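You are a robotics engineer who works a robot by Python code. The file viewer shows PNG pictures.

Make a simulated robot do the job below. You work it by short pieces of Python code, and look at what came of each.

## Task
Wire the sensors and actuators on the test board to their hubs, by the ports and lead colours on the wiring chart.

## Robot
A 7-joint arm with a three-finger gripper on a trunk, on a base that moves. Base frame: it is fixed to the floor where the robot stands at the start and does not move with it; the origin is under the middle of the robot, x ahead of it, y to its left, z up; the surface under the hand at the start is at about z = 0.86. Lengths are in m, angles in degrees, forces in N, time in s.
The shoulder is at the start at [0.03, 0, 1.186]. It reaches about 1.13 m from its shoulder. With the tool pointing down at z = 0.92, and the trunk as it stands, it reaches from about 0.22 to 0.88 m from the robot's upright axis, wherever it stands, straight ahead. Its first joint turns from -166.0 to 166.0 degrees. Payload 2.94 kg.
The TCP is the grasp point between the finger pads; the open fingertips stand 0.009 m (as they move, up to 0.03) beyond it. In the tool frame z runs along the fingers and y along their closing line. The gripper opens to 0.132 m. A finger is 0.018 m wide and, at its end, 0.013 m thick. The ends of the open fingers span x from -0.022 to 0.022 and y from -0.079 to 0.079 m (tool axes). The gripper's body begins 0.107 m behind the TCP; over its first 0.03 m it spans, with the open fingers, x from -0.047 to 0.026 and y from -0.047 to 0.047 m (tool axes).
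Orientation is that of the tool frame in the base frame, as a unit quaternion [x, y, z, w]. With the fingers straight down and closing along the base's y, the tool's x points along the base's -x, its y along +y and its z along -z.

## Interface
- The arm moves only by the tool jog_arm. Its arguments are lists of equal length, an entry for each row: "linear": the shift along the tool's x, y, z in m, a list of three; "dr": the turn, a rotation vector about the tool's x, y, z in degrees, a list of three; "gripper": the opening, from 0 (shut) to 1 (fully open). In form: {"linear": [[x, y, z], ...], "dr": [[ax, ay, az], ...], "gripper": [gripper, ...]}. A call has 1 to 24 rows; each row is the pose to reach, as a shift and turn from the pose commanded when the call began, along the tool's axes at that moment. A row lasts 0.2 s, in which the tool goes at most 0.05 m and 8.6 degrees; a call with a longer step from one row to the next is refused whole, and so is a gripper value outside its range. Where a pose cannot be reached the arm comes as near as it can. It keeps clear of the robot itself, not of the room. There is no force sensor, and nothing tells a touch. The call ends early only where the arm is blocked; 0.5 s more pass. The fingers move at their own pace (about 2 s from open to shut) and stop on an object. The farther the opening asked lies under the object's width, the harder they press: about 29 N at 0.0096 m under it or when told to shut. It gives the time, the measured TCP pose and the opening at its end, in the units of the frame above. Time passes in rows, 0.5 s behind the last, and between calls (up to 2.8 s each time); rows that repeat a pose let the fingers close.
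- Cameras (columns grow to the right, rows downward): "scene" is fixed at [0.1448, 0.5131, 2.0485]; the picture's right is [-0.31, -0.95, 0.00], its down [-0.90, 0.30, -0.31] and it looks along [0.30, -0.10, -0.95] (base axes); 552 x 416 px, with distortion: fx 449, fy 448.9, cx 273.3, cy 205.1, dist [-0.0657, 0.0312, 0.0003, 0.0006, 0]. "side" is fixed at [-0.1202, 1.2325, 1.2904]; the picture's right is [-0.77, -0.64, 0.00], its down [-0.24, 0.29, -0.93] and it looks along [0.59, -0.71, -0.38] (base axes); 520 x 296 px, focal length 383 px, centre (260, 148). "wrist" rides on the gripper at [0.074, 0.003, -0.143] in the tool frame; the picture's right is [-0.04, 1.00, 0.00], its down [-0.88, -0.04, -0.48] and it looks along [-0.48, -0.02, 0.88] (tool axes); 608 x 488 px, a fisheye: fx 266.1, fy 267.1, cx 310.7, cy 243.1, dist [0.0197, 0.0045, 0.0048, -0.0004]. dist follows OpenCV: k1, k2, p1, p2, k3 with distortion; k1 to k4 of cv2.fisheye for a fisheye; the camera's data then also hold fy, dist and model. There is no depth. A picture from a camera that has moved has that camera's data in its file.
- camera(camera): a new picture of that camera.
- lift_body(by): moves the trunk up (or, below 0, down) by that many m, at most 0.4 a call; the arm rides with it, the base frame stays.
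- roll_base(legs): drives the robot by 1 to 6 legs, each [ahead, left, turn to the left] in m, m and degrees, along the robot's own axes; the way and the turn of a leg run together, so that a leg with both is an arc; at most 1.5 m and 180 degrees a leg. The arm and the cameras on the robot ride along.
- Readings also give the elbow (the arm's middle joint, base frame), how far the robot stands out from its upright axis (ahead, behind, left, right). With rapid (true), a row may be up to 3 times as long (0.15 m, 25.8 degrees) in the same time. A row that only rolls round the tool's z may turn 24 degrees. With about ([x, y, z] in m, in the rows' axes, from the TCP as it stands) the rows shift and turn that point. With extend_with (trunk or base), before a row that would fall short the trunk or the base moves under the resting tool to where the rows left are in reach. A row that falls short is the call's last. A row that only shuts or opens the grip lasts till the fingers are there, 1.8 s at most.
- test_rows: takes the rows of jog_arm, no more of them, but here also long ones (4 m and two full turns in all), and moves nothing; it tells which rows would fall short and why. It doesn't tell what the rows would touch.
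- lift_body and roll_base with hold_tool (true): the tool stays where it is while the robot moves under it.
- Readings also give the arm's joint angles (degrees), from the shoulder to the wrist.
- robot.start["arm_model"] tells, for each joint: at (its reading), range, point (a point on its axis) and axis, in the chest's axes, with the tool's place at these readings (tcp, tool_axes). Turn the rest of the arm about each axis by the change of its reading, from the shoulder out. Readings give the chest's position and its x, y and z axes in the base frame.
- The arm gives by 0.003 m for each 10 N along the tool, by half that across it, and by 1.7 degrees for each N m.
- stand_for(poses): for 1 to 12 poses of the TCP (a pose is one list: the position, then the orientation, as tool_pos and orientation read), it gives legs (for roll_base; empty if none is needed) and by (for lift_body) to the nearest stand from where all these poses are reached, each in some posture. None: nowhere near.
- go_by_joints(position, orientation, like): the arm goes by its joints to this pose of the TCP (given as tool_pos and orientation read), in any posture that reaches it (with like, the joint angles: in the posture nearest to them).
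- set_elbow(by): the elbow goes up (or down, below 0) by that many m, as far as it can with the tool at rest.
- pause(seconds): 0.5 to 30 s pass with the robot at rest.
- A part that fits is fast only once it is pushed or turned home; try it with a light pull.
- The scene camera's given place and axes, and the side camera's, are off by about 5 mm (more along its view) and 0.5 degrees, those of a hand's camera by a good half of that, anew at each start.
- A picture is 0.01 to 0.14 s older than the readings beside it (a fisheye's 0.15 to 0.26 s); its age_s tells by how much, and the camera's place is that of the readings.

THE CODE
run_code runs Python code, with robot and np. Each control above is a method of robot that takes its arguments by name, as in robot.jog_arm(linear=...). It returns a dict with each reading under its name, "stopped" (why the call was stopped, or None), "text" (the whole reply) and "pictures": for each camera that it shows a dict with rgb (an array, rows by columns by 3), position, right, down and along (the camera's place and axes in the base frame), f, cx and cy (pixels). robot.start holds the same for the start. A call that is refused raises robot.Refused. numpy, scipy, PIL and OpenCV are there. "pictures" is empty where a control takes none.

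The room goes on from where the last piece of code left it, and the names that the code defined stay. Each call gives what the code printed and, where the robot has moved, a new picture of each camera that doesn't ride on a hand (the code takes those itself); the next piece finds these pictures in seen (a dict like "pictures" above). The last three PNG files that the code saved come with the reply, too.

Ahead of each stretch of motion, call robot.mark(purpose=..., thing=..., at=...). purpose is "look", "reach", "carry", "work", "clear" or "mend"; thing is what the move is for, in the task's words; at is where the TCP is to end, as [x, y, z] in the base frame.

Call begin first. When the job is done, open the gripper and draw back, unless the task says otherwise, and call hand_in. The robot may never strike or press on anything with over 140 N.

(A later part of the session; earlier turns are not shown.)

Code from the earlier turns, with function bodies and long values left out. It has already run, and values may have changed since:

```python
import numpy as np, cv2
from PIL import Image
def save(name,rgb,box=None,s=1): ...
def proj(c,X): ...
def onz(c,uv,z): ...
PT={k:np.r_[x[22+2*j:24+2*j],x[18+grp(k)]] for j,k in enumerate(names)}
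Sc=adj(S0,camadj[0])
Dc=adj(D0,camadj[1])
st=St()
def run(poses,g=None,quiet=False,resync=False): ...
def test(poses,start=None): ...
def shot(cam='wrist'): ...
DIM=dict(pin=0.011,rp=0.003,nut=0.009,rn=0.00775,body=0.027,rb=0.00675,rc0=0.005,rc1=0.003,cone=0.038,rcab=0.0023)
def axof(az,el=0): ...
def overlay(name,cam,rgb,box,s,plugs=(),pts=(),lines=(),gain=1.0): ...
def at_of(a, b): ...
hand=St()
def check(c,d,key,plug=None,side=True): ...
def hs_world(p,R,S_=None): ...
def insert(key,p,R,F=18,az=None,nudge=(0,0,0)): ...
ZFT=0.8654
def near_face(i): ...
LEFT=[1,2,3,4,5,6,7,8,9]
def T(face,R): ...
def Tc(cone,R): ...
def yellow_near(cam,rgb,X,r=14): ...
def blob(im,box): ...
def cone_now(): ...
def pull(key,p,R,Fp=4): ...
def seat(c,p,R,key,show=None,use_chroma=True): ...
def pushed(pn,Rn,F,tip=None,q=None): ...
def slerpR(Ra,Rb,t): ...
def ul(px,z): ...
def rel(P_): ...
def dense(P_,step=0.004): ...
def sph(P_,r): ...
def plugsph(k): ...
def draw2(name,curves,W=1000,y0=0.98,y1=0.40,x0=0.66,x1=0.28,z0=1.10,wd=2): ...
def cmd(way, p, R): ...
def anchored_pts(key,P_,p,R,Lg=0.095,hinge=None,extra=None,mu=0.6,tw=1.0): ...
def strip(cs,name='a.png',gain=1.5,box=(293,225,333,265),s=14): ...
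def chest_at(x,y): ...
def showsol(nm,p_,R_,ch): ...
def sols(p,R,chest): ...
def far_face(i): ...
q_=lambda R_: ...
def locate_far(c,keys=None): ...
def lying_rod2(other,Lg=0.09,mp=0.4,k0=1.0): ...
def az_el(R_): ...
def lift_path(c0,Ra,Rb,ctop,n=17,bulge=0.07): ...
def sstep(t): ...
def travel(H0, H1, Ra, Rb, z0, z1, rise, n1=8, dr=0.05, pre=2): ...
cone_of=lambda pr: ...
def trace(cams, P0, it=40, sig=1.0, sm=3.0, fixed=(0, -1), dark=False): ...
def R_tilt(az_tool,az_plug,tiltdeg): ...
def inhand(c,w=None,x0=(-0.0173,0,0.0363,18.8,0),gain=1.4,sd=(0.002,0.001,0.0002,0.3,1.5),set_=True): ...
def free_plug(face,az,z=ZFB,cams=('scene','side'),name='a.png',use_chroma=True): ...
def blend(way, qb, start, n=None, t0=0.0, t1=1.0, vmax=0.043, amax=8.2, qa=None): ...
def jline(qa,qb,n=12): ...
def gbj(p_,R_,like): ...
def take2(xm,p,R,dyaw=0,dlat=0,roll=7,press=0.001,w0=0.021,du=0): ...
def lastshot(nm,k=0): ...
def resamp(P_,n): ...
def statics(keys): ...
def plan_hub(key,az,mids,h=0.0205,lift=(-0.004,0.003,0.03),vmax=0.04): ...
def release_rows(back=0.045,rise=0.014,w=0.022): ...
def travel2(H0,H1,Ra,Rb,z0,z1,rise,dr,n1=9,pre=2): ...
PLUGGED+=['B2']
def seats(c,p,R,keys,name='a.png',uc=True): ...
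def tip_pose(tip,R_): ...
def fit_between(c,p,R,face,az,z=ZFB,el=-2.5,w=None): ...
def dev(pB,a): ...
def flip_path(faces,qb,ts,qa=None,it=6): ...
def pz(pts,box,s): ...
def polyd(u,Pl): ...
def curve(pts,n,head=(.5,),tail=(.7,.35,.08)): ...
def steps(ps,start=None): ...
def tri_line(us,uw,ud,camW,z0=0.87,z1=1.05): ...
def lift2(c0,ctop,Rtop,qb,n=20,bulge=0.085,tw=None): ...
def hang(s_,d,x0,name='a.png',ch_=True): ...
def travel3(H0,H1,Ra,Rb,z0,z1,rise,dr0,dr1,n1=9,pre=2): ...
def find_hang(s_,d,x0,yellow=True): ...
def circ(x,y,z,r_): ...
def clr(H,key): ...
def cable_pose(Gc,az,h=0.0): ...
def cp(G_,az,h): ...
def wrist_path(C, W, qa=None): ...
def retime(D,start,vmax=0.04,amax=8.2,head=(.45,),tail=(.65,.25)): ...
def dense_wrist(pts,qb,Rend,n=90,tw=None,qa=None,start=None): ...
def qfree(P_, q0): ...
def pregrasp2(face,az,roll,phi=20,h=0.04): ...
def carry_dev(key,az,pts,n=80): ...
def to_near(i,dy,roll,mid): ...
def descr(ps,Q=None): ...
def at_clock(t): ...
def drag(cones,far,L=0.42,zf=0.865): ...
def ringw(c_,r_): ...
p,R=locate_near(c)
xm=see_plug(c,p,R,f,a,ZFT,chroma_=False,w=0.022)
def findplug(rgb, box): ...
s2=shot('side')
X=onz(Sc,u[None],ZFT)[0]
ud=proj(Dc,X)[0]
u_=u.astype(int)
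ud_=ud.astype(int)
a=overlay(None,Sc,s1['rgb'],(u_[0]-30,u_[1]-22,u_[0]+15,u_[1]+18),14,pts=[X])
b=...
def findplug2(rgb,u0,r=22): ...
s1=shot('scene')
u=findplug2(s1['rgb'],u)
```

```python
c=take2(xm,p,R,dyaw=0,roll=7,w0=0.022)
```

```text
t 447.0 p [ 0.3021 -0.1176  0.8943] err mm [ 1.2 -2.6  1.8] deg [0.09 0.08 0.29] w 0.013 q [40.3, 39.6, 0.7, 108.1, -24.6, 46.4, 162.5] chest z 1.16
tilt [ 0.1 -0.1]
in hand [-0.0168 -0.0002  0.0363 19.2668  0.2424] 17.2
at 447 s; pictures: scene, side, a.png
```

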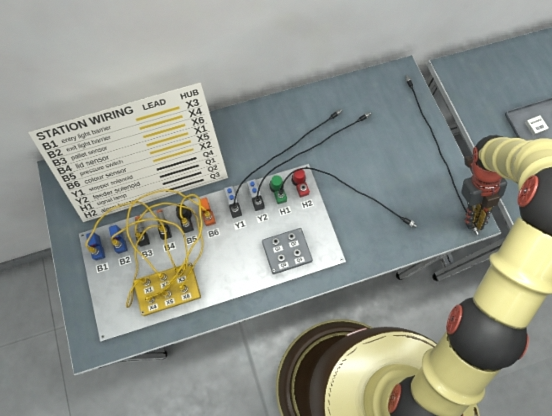

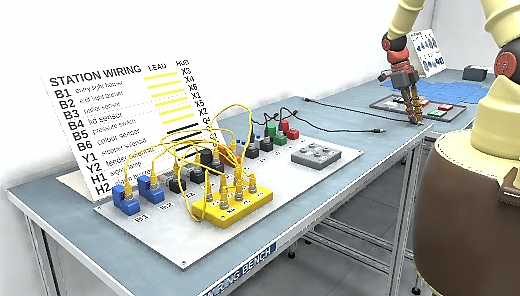

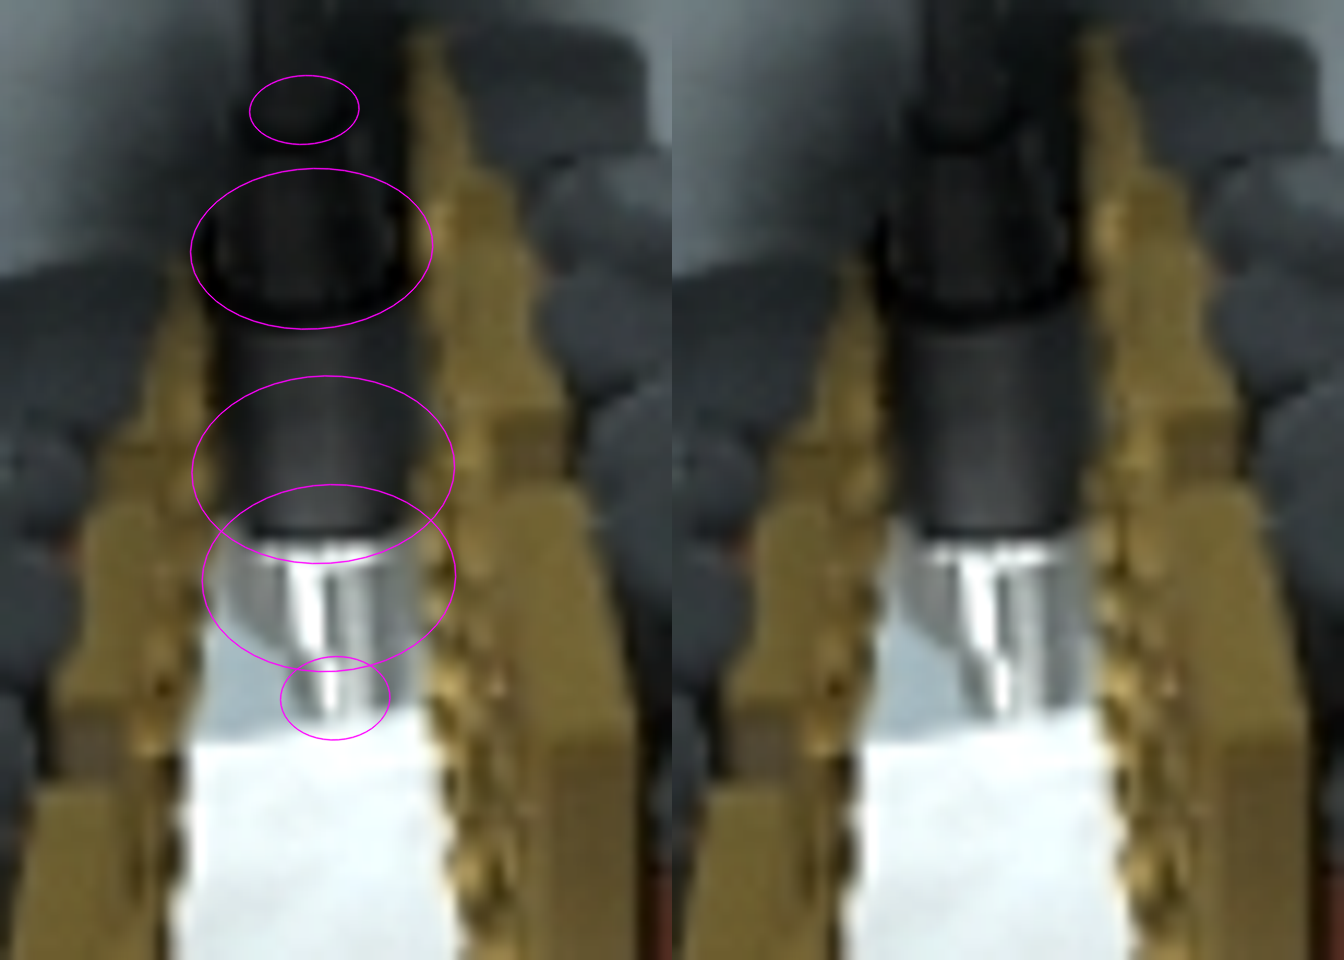

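```python
hand.ft=np.array([-0.0170,-0.0003,0.0364]);hand.at=at_of(19.0,-0.2)
LEFT.remove(9)
f9,a9=far_face(9);fc9=f9+DIM['cone']*axof(a9);print('far cone',fc9,np.linalg.norm(fc9-cone_now()))
pts=[(.315,-.105,.95),(.33,-.05,1.035),(.385,.07,1.075),(.47,.20,1.07),(.525,.282,1.025)]
ps,Rd=carry_dev('H2',45,pts)
print(len(ps),steps(ps));descr(ps[::2]);print(test(ps))
print(np.round(drag([cone_of(x) for x in ps],fc9)[::2],3))
```

```text
far cone [ 0.746  -0.1366  0.8654] 0.4367238055816934
21 (np.float64(0.0347), np.float64(7.23))
[ 0.311 -0.117  0.88 ] plug az   -1 tilt  89 | fingers az -164 pitch  71 [ 41.  37.   0. 110. -22.  45. 159.   0.]
[ 0.315 -0.105  0.951] plug az    4 tilt  77 | fingers az -170 pitch  84 [ 45.  28.  -2. 116.  -8.  42. 137.   0.]
[ 0.324 -0.069  1.016] plug az    8 tilt  65 | fingers az   39 pitch  83 [ 49.  20.  -4. 121.  10.  44. 114.   0.]
[ 0.345 -0.01   1.057] plug az   12 tilt  52 | fingers az   34 pitch  70 [ 50.  14.  -4. 126.  28.  46.  94.   0.]
[0.377 0.055 1.073] plug az   16 tilt  39 | fingers az   35 pitch  57 [ 49.  11.  -2. 130.  47.  48.  75.   0.]
[0.414 0.117 1.078] plug az   19 tilt  27 | fingers az   38 pitch  45 [ 46.  12.   1. 133.  64.  51.  56.   0.]
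[0.453 0.175 1.075] plug az   21 tilt  15 | fingers az   41 pitch  33 [ 41.  16.   5. 132.  80.  57.  37.   0.]
[0.491 0.229 1.061] plug az   24 tilt   3 | fingers az   44 pitch  22 [ 36.  23.  10. 129.  93.  66.  21.   0.]
[0.523 0.279 1.029] plug az -148 tilt   0 | fingers az   45 pitch  19 [ 28.  28.  13. 126. 102.  68.  14.   0.]
[0.532 0.299 0.977] plug az -146 tilt   0 | fingers az   45 pitch  19 [ 25.  34.  16. 123. 107.  69.   7.   0.]
[0.532 0.299 0.961] plug az  -81 tilt   0 | fingers az   45 pitch  19 [ 25.  36.  16. 122. 108.  69.   6.   0.]
every row is in reach
[[ 0.73  -0.136  0.42 ]
 [ 0.725 -0.136  0.42 ]
 [ 0.711 -0.133  0.42 ]
 [ 0.699 -0.13   0.42 ]
 [ 0.693 -0.127  0.42 ]
 [ 0.686 -0.121  0.42 ]
 [ 0.677 -0.111  0.42 ]
 [ 0.668 -0.097  0.42 ]
 [ 0.662 -0.082  0.42 ]
 [ 0.662 -0.081  0.417]
 [ 0.662 -0.081  0.413]]
at 450 s; pictures: scene, side
```

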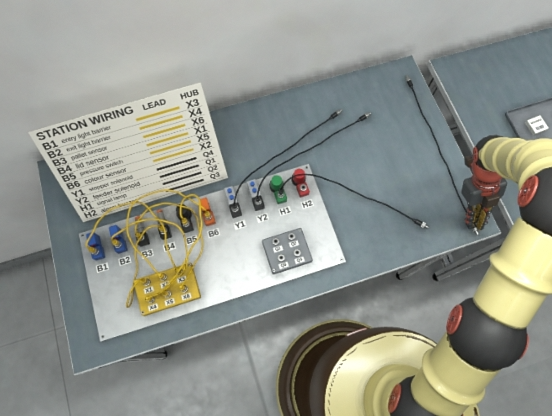

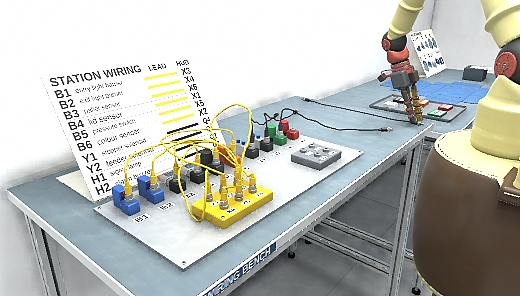

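```python
s1=shot('scene');s2=shot('side')
V=np.array([[0.532,0.298,z] for z in np.arange(0.90,1.001,0.02)])
a=overlay('a.png',Sc,s1['rgb'],(270,155,370,215),11,pts=V)
b=overlay('b.png',Dc,s2['rgb'],(265,98,365,153),11,pts=V)
```

```text
at 453 s; pictures: a.png, b.png
```

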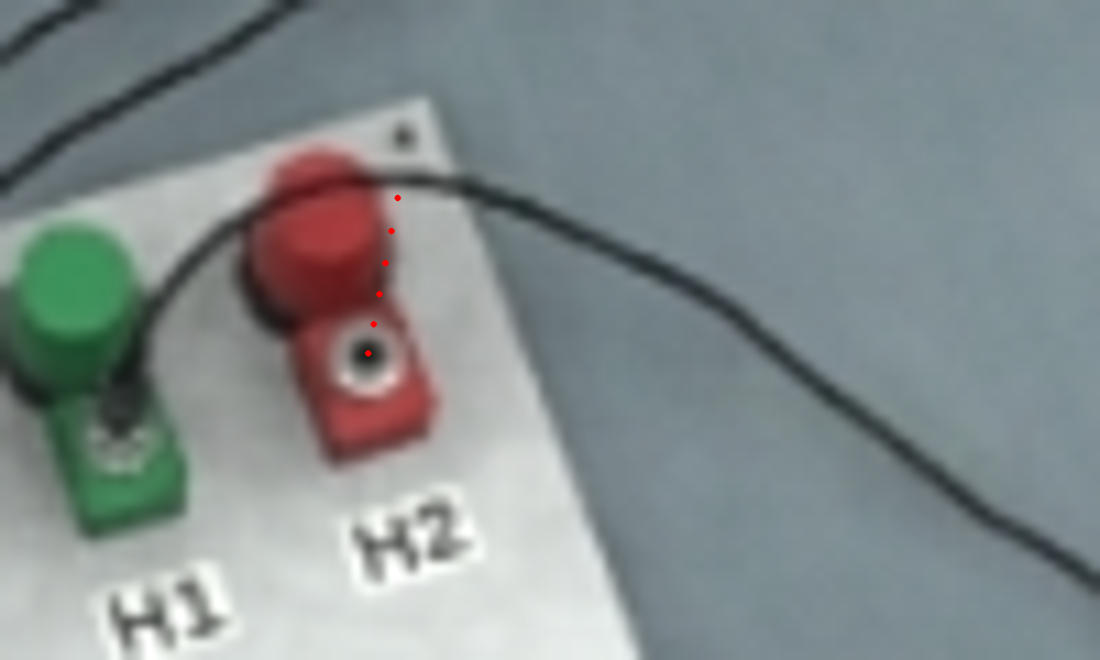

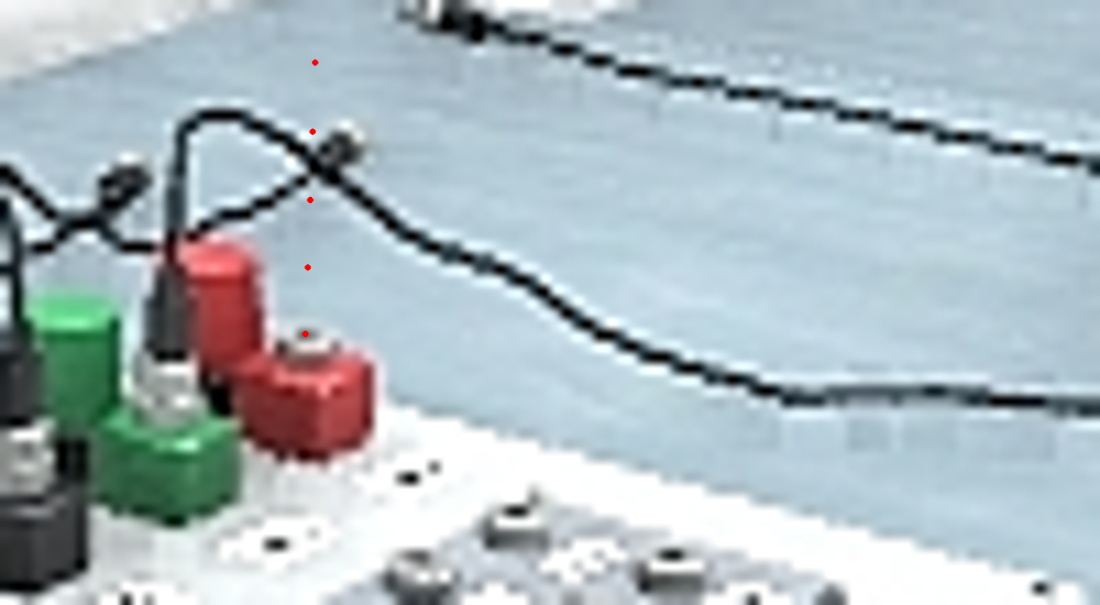

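```python
us=np.array([(150,320),(200,255),(260,205),(330,183),(400,180),(470,190),(560,222),(650,265),(730,310),(830,395),(980,510)])/11+[270,155]-.5
ud=np.array([(172,260),(178,170),(185,128),(215,113),(260,122),(315,162),(410,235),(510,272),(600,330),(700,372),(800,397),(930,392),(1100,402)])/11+[265,98]-.5
CB=tri_line([x[None] for x in us],None,ud,None,z0=0.858,z1=1.0)
from scipy.interpolate import interp1d
CBd=interp1d(np.arange(len(CB)),CB,axis=0)(np.linspace(0,len(CB)-1,100))
for P_ in ps[-6:]+[T(PT['H2'],Rd)]:
    H=hs_world(*P_);dd=np.linalg.norm(H[:,None,:3]-CBd[None],axis=2)-H[:,3:4]-0.0023;print(np.round(P_[0],3),round(dd.min()*1e3,1))
```

```text
[0.536 0.356 0.959] 0.0
[0.546 0.34  0.963] 0.0
[0.566 0.316 0.932] 0.0
[0.555 0.304 0.961] 0.1
[0.554 0.286 0.953] 0.0
[0.551 0.268 0.94 ] 0.0
[0.543 0.246 0.921] 0.1
[0.53  0.225 0.907] 0.0
[0.516 0.207 0.896] 0.1
[0.493 0.186 0.877] 0.1
[0.457 0.156 0.861] 0.1
[0.488 0.235 1.039] 82.8
[0.503 0.258 1.019] 49.7
[0.511 0.274 0.989] 19.0
[0.512 0.278 0.967] 9.9
[0.512 0.278 0.955] 6.7
[0.512 0.278 0.952] 6.0
[0.512 0.278 0.928] 8.4
at 453 s; pictures: none, as the robot has not moved
```

```python
c0=cone_now();ce=cone_of(T(PT['H2']+[-0.010,-0.001,0.045],Rd))
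C,t=curve([c0,(.315,-.105,.95),(.33,-.05,1.035),(.385,.07,1.072),(.46,.20,1.062),(.508,.28,1.02),ce],80,head=(),tail=());u_=np.clip(t/0.88,0,1)
D=[Tc(c_,slerpR(st.Rc,Rd,uu)) for c_,uu in zip(C,u_)]+[T(PT['H2']+[0,0,0.024],Rd)]
ps=retime(D,(st.pc,st.Rc),vmax=0.036,amax=7.5,tail=(.65,.35,.1));print(len(ps),steps(ps),test(ps))
robot.mark(purpose='carry',thing='black lead to H2 alarm buzzer',at=ps[-1][0].tolist())
r=run(ps);c=shot();d=shot('side')
x=inhand(c,x0=(-0.0170,-0.0003,0.0364,19.0,-0.2),gain=1.8,set_=False)
Image.open('a.png').save('c.png')
p,R=check(c,d,'H2')
```

```text
20 (np.float64(0.036), np.float64(7.36)) every row is in reach
t 461.3 p [0.5111 0.277  0.9545] err mm [-0.7 -0.8  2.6] deg [-0.25 -0.08 -0.07] w 0.013 q [26.0, 33.5, 21.5, 119.2, 107.1, 69.3, 5.6] chest z 1.1705
in hand [-0.0169 -0.0008  0.0364 18.7122  0.4604] 14.4
  locate ['H2', 'Q1', 'Q2', 'Q3', 'Q4'] d mm [-0.5  0.2  0.1] deg [-0.04 -0.02 -0.07] max res px 0.55 | true-cmd [-2.1 -1.   2.2] [-0.3  -0.09 -0.08]
tip-socket mm [-2.  -1.2 13.1] axis [-0.1  0.3]
at 461 s; pictures: scene, side, c.png, a.png, b.png
```

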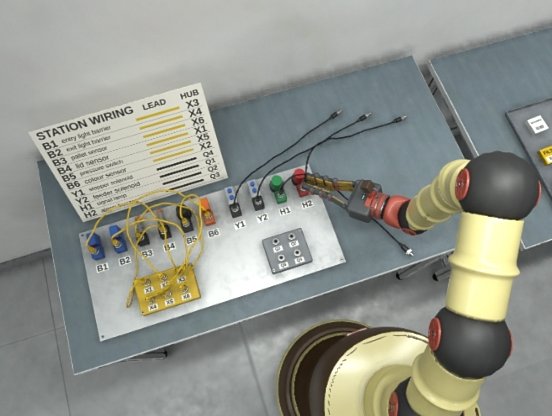

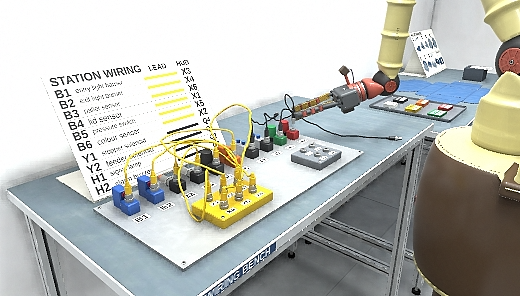

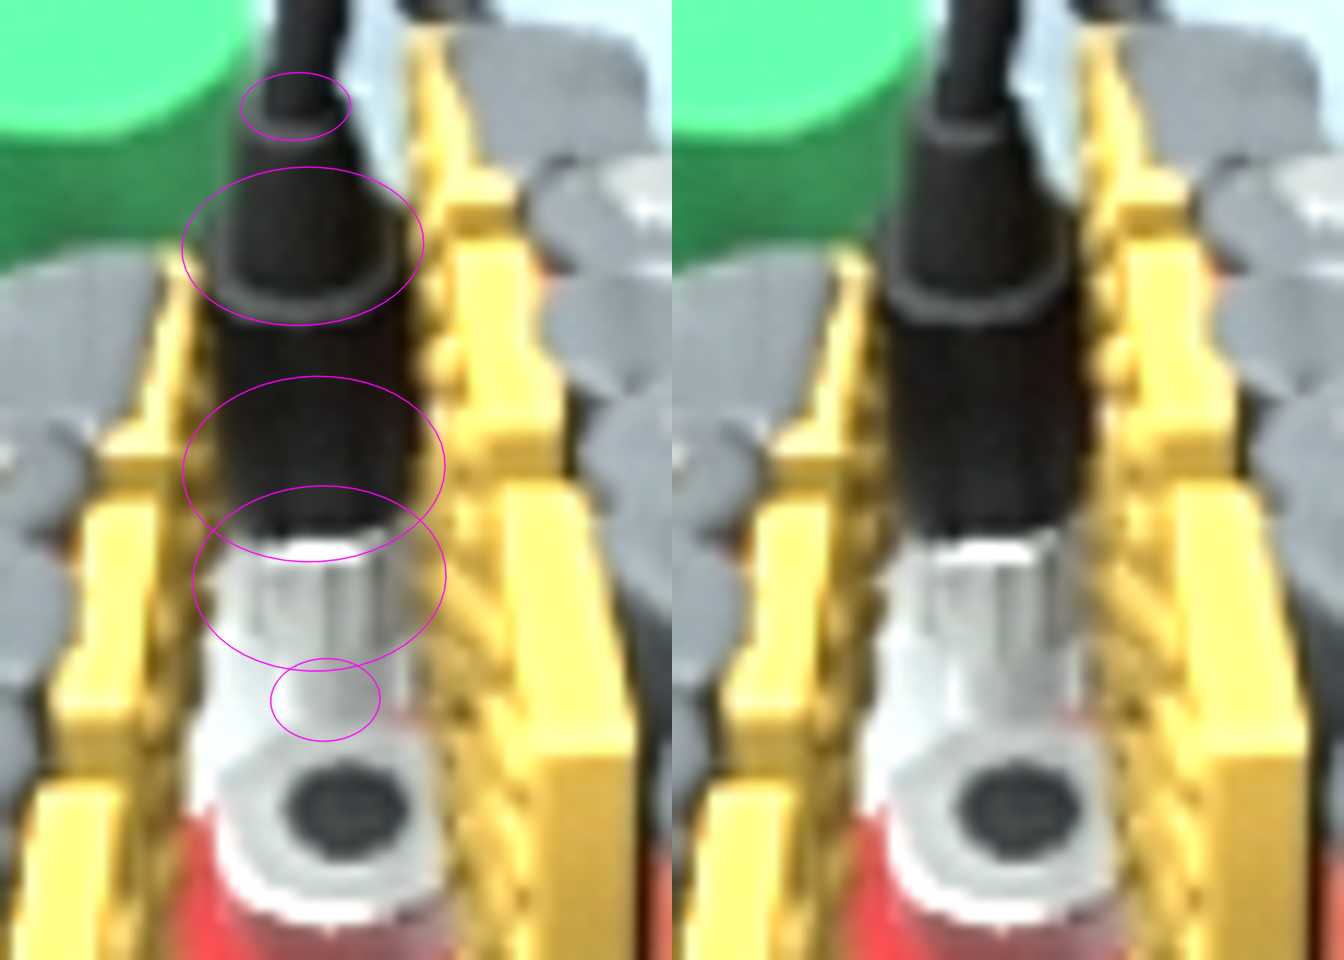

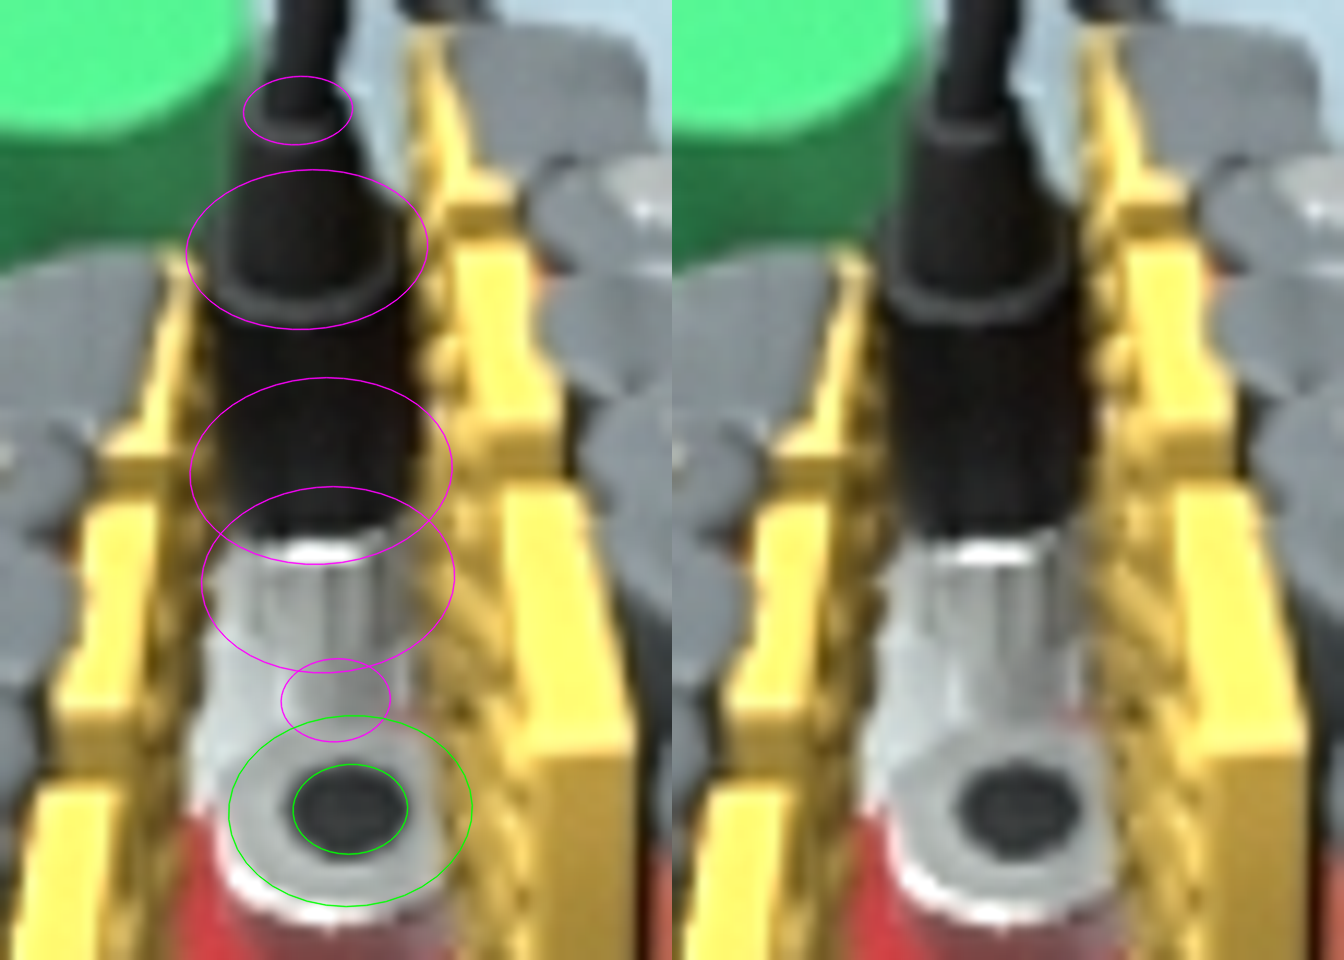

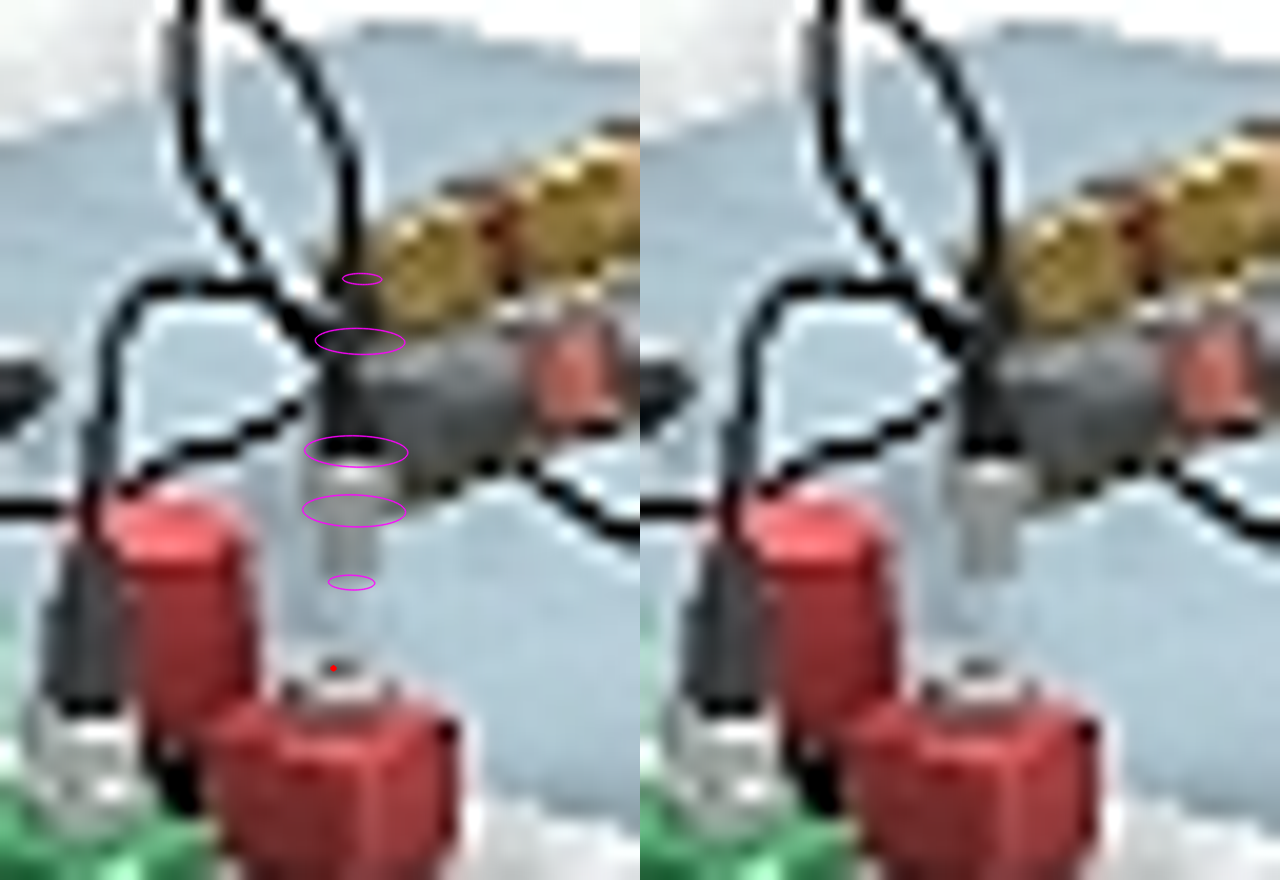

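```python
c2=shot();save('w.png',c2['rgb'],(130,100,608,450),2.6)
```

```text
at 461 s; pictures: w.png
```

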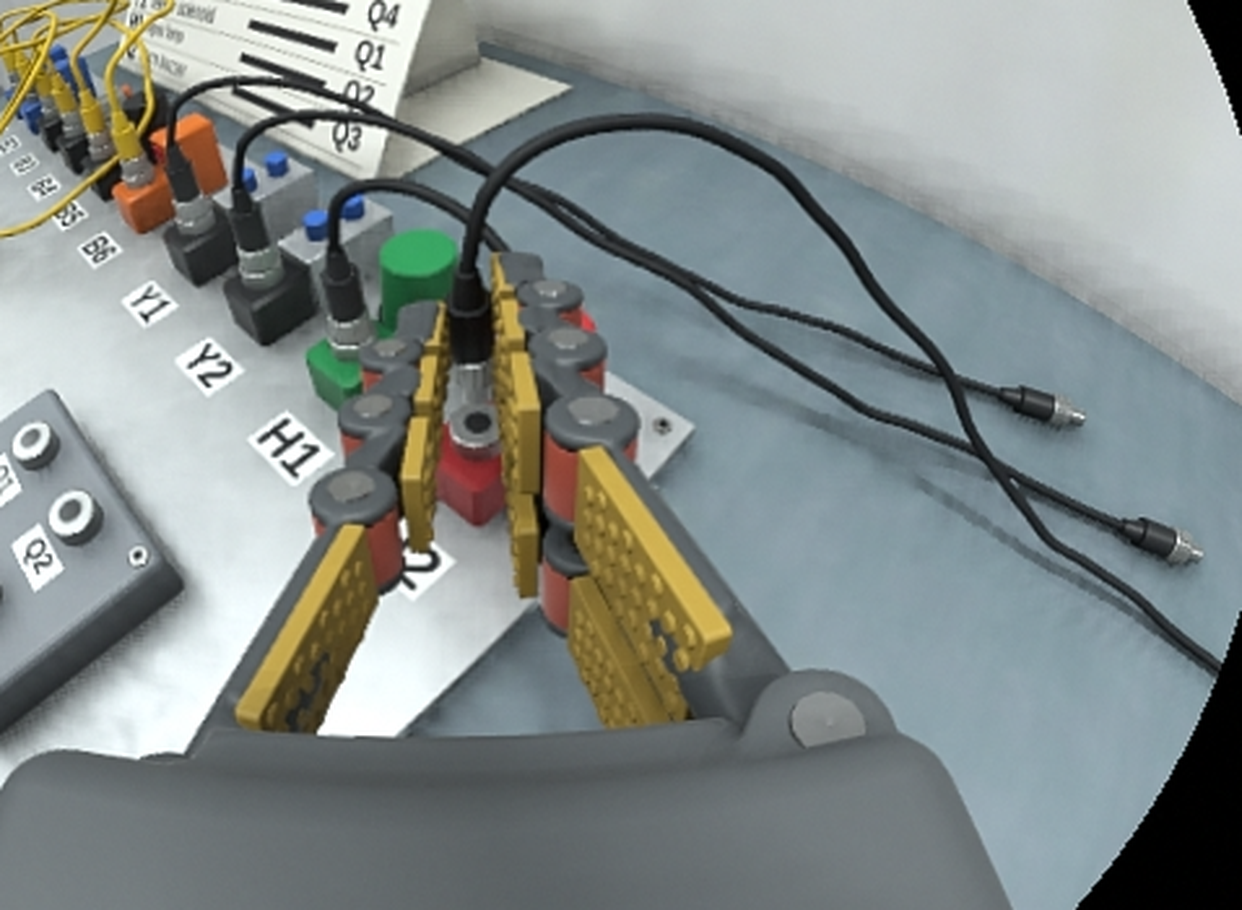

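```python
r=insert('H2',p,R,F=13,az=45);cA=shot();d=shot('side');p,R=check(cA,d,'H2')
```

```text
t 463.6 p [0.5118 0.2768 0.9287] err mm [-1.1 -2.   9.8] deg [ 1.08 -1.43  0.39] w 0.013 q [26.0, 37.6, 22.7, 115.9, 107.1, 70.7, 4.3] chest z 1.1713
tilt change [-3.  0.]
  locate ['Q1', 'Q2', 'Q3', 'Q4'] d mm [-0.9  3.1 -2.5] deg [ 0.05 -0.04 -0.16] max res px 0.46 | true-cmd [-2.4  0.6  6.8] [ 1.07 -1.39  0.3 ]
tip-socket mm [ -1.3   2.4 -14.7] axis [-0.3 -0.9]
at 464 s; pictures: scene, side, a.png, b.png
```

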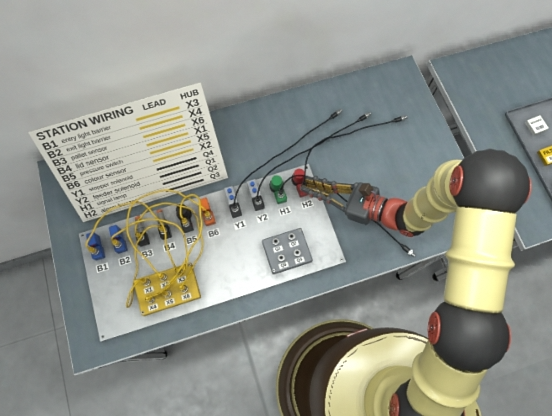

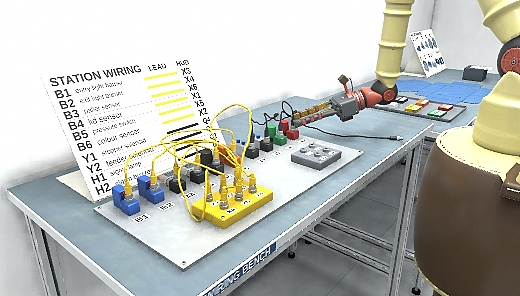

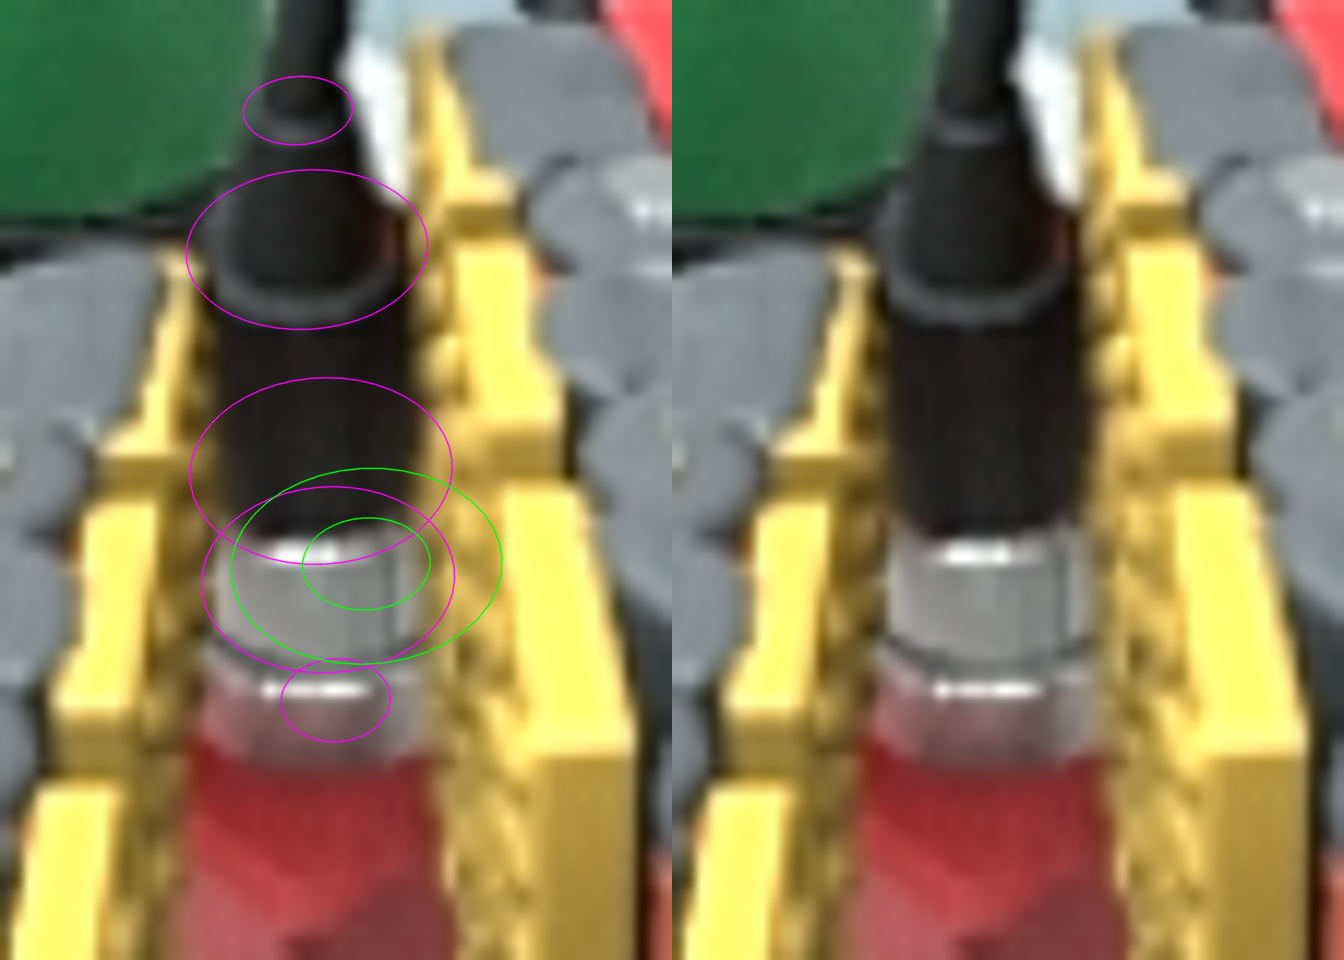

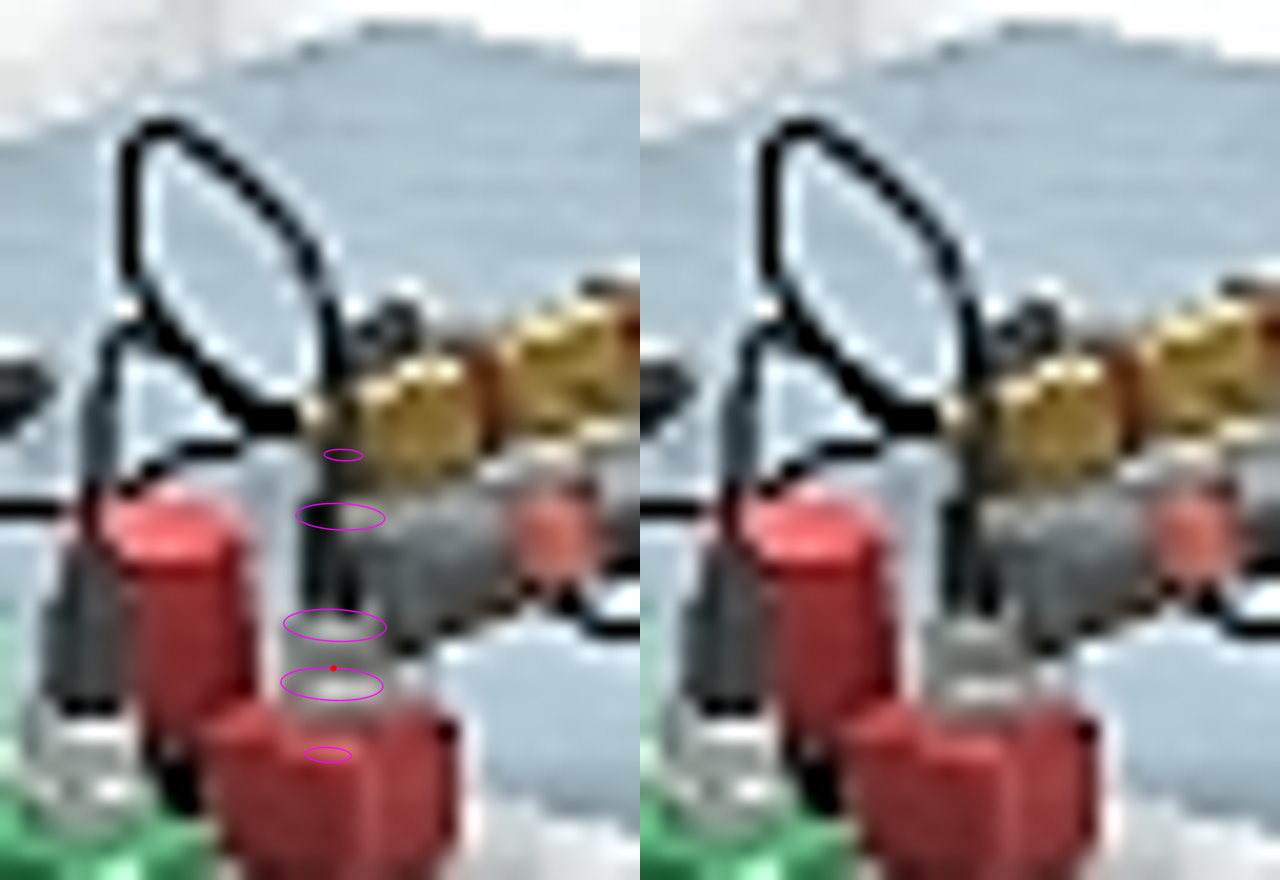

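```python
r=pull('H2',p+[0.0013,-0.0024,0.0017],R,Fp=4.5);c=shot();strip([cA,c]);s1=shot('scene');save('s.png',s1['rgb'],(220,60,500,280),4)
```

```text
t 464.8 p [0.5118 0.2772 0.9291] err mm [-2.5 -1.6  1.1] deg [-0.12  0.25 -0.01] w 0.013 q [25.9, 36.7, 22.9, 116.7, 107.7, 70.2, 3.9] chest z 1.17
tilt change [-0.2 -0.1]
at 465 s; pictures: scene, side, a.png, s.png
```

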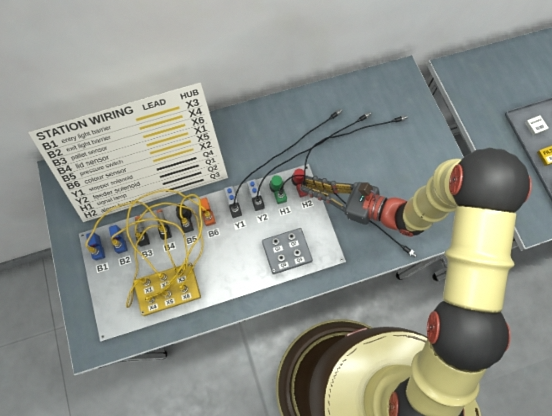

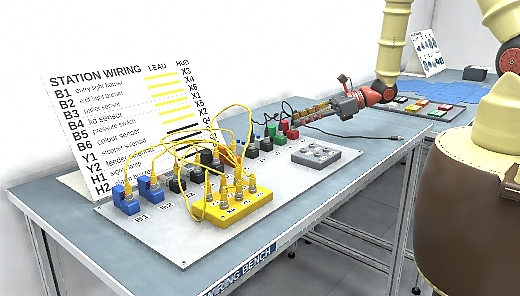

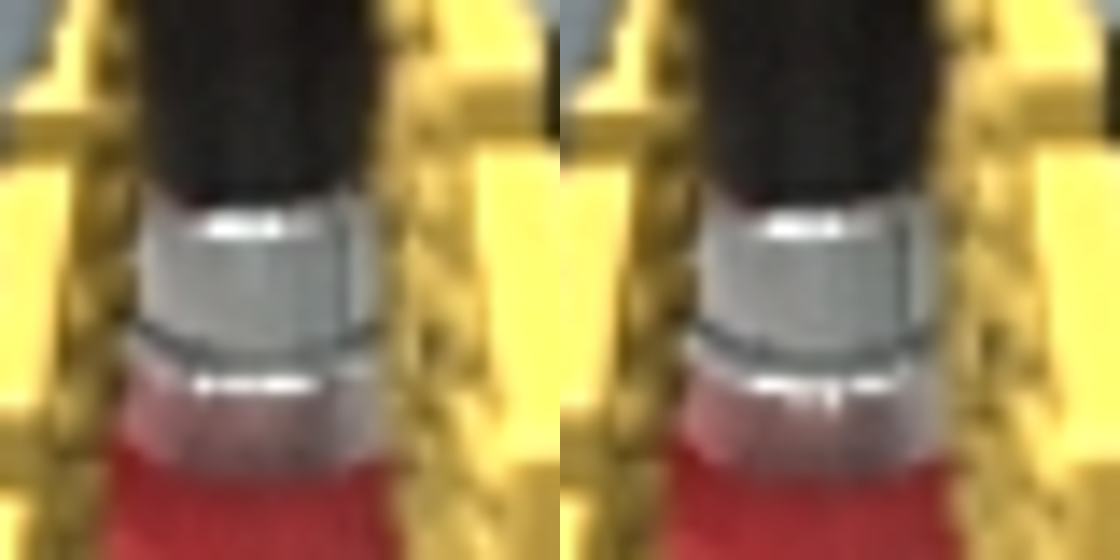

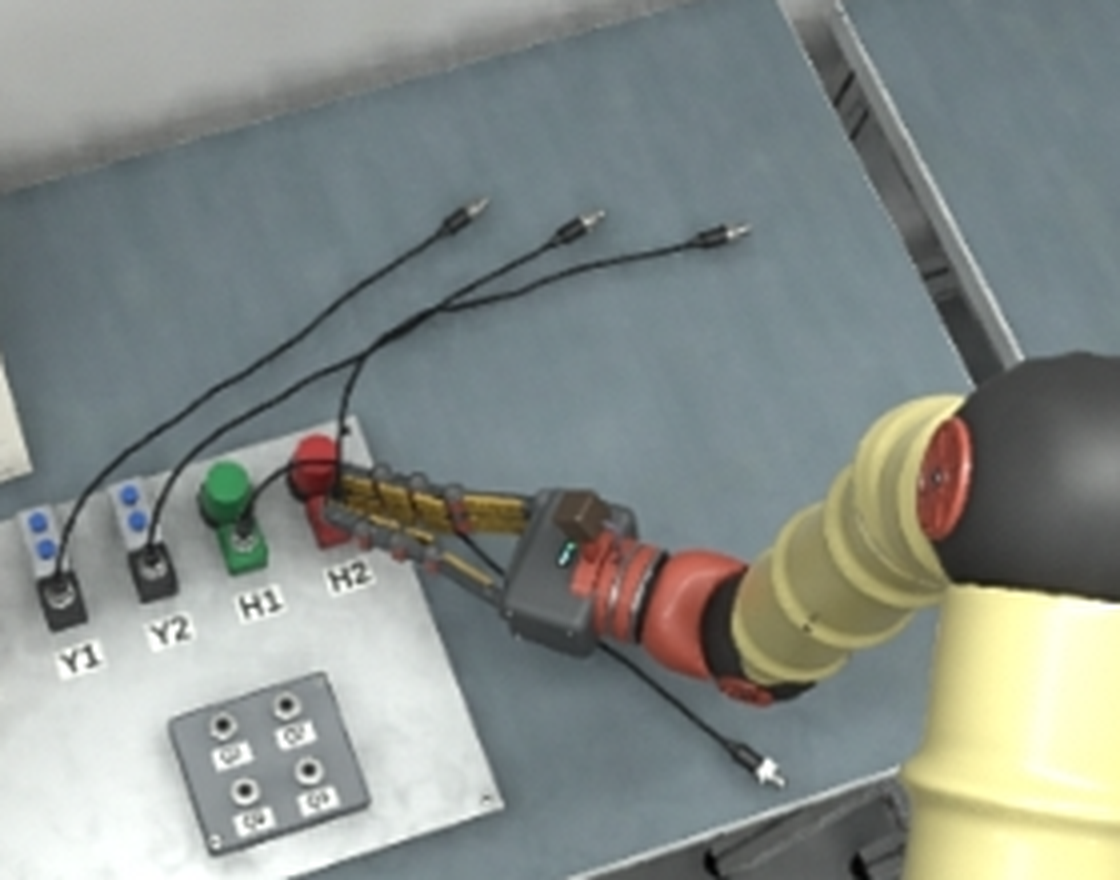

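```python
PLUGGED.append('H2')
s1=shot('scene');s2=shot('side');u=findplug2(s1['rgb'],np.array([412.,250.]),16);X=onz(Sc,u[None],ZFT)[0];print(u,X)
save('s.png',s1['rgb'],(220,60,500,290),4);save('d.png',s2['rgb'],(220,70,440,190),5)
```

```text
[411. 252.] [0.2752 0.0756 0.8654]
at 465 s; pictures: s.png, d.png
```

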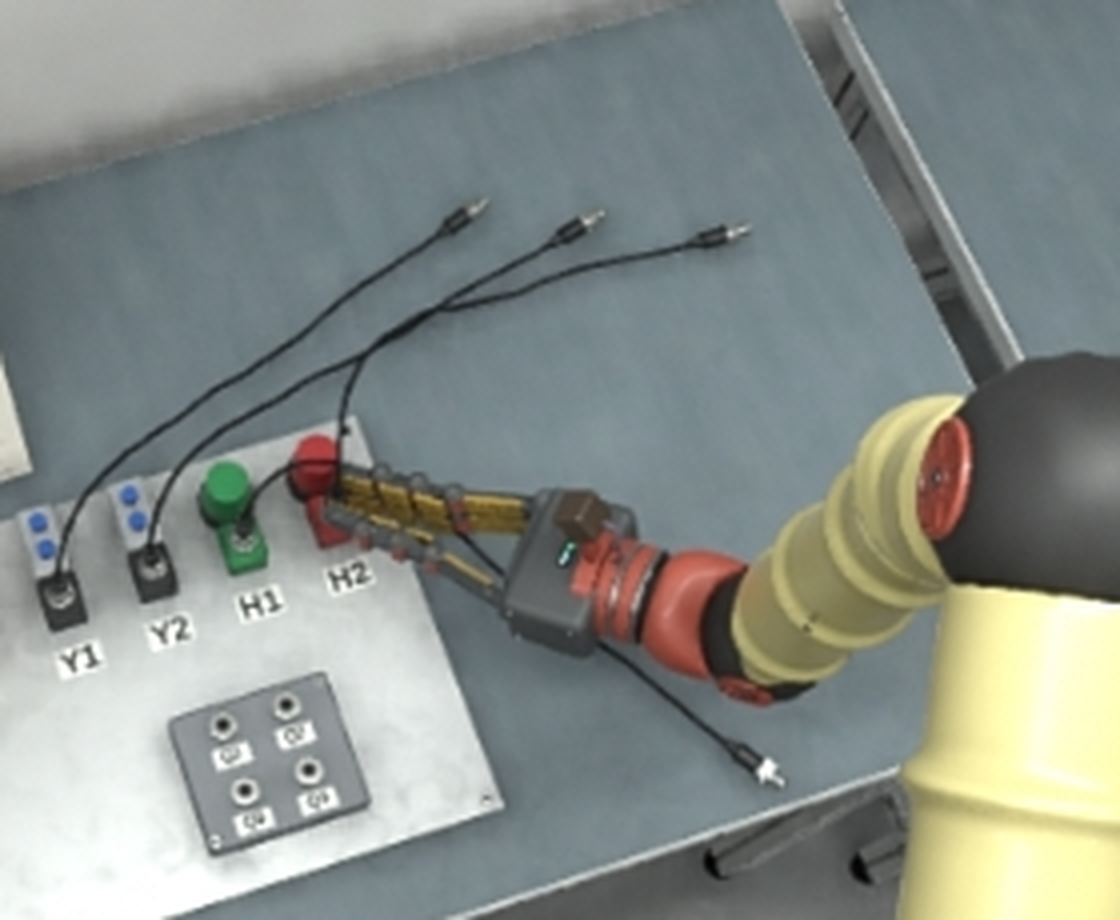

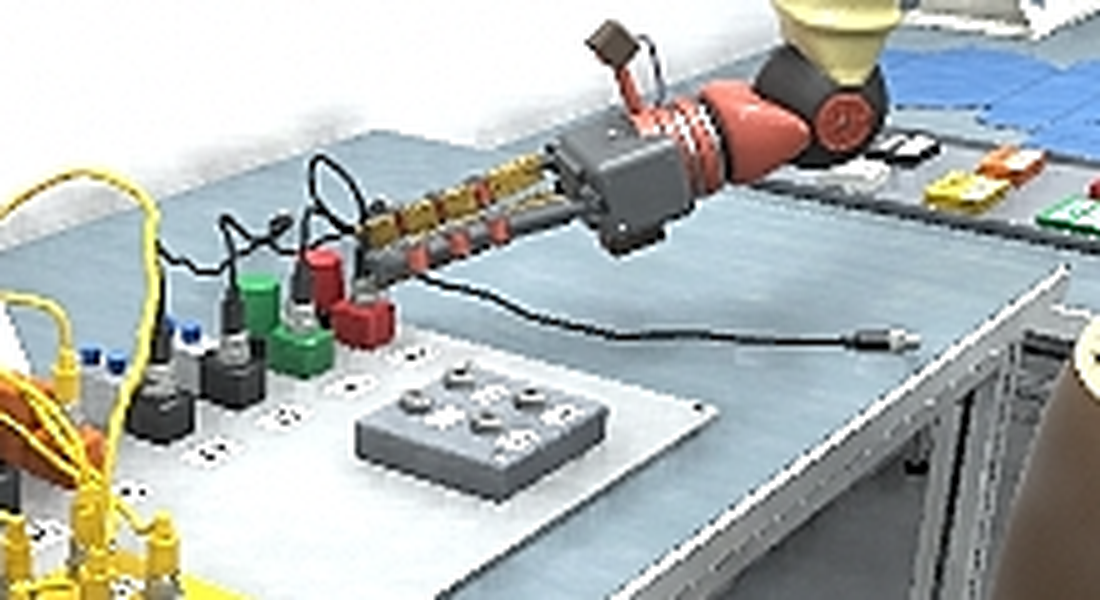

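```python
xa=free_plug(np.array([0.736,0.110]),107,z=ZFT,cams=('scene',),name='a.png',use_chroma=False)
xb=free_plug(np.array([0.70,0.025]),107,z=ZFT,cams=('scene',),name='b.png',use_chroma=False)
xh2=free_plug(onz(Sc,np.array([[403.,118.]]),ZFT)[0],88,z=ZFT,cams=('scene',),name='c.png',use_chroma=False)
```

```text
free plug [  0.7363   0.1105   0.8654 107.4135  -2.5   ] 6.9
free plug [ 0.6994  0.025   0.8654 95.6025 -2.4999] 10.9
free plug [ 0.6591 -0.0679  0.8654 85.9218 -2.5   ] 8.4
at 465 s; pictures: a.png, b.png, c.png
```

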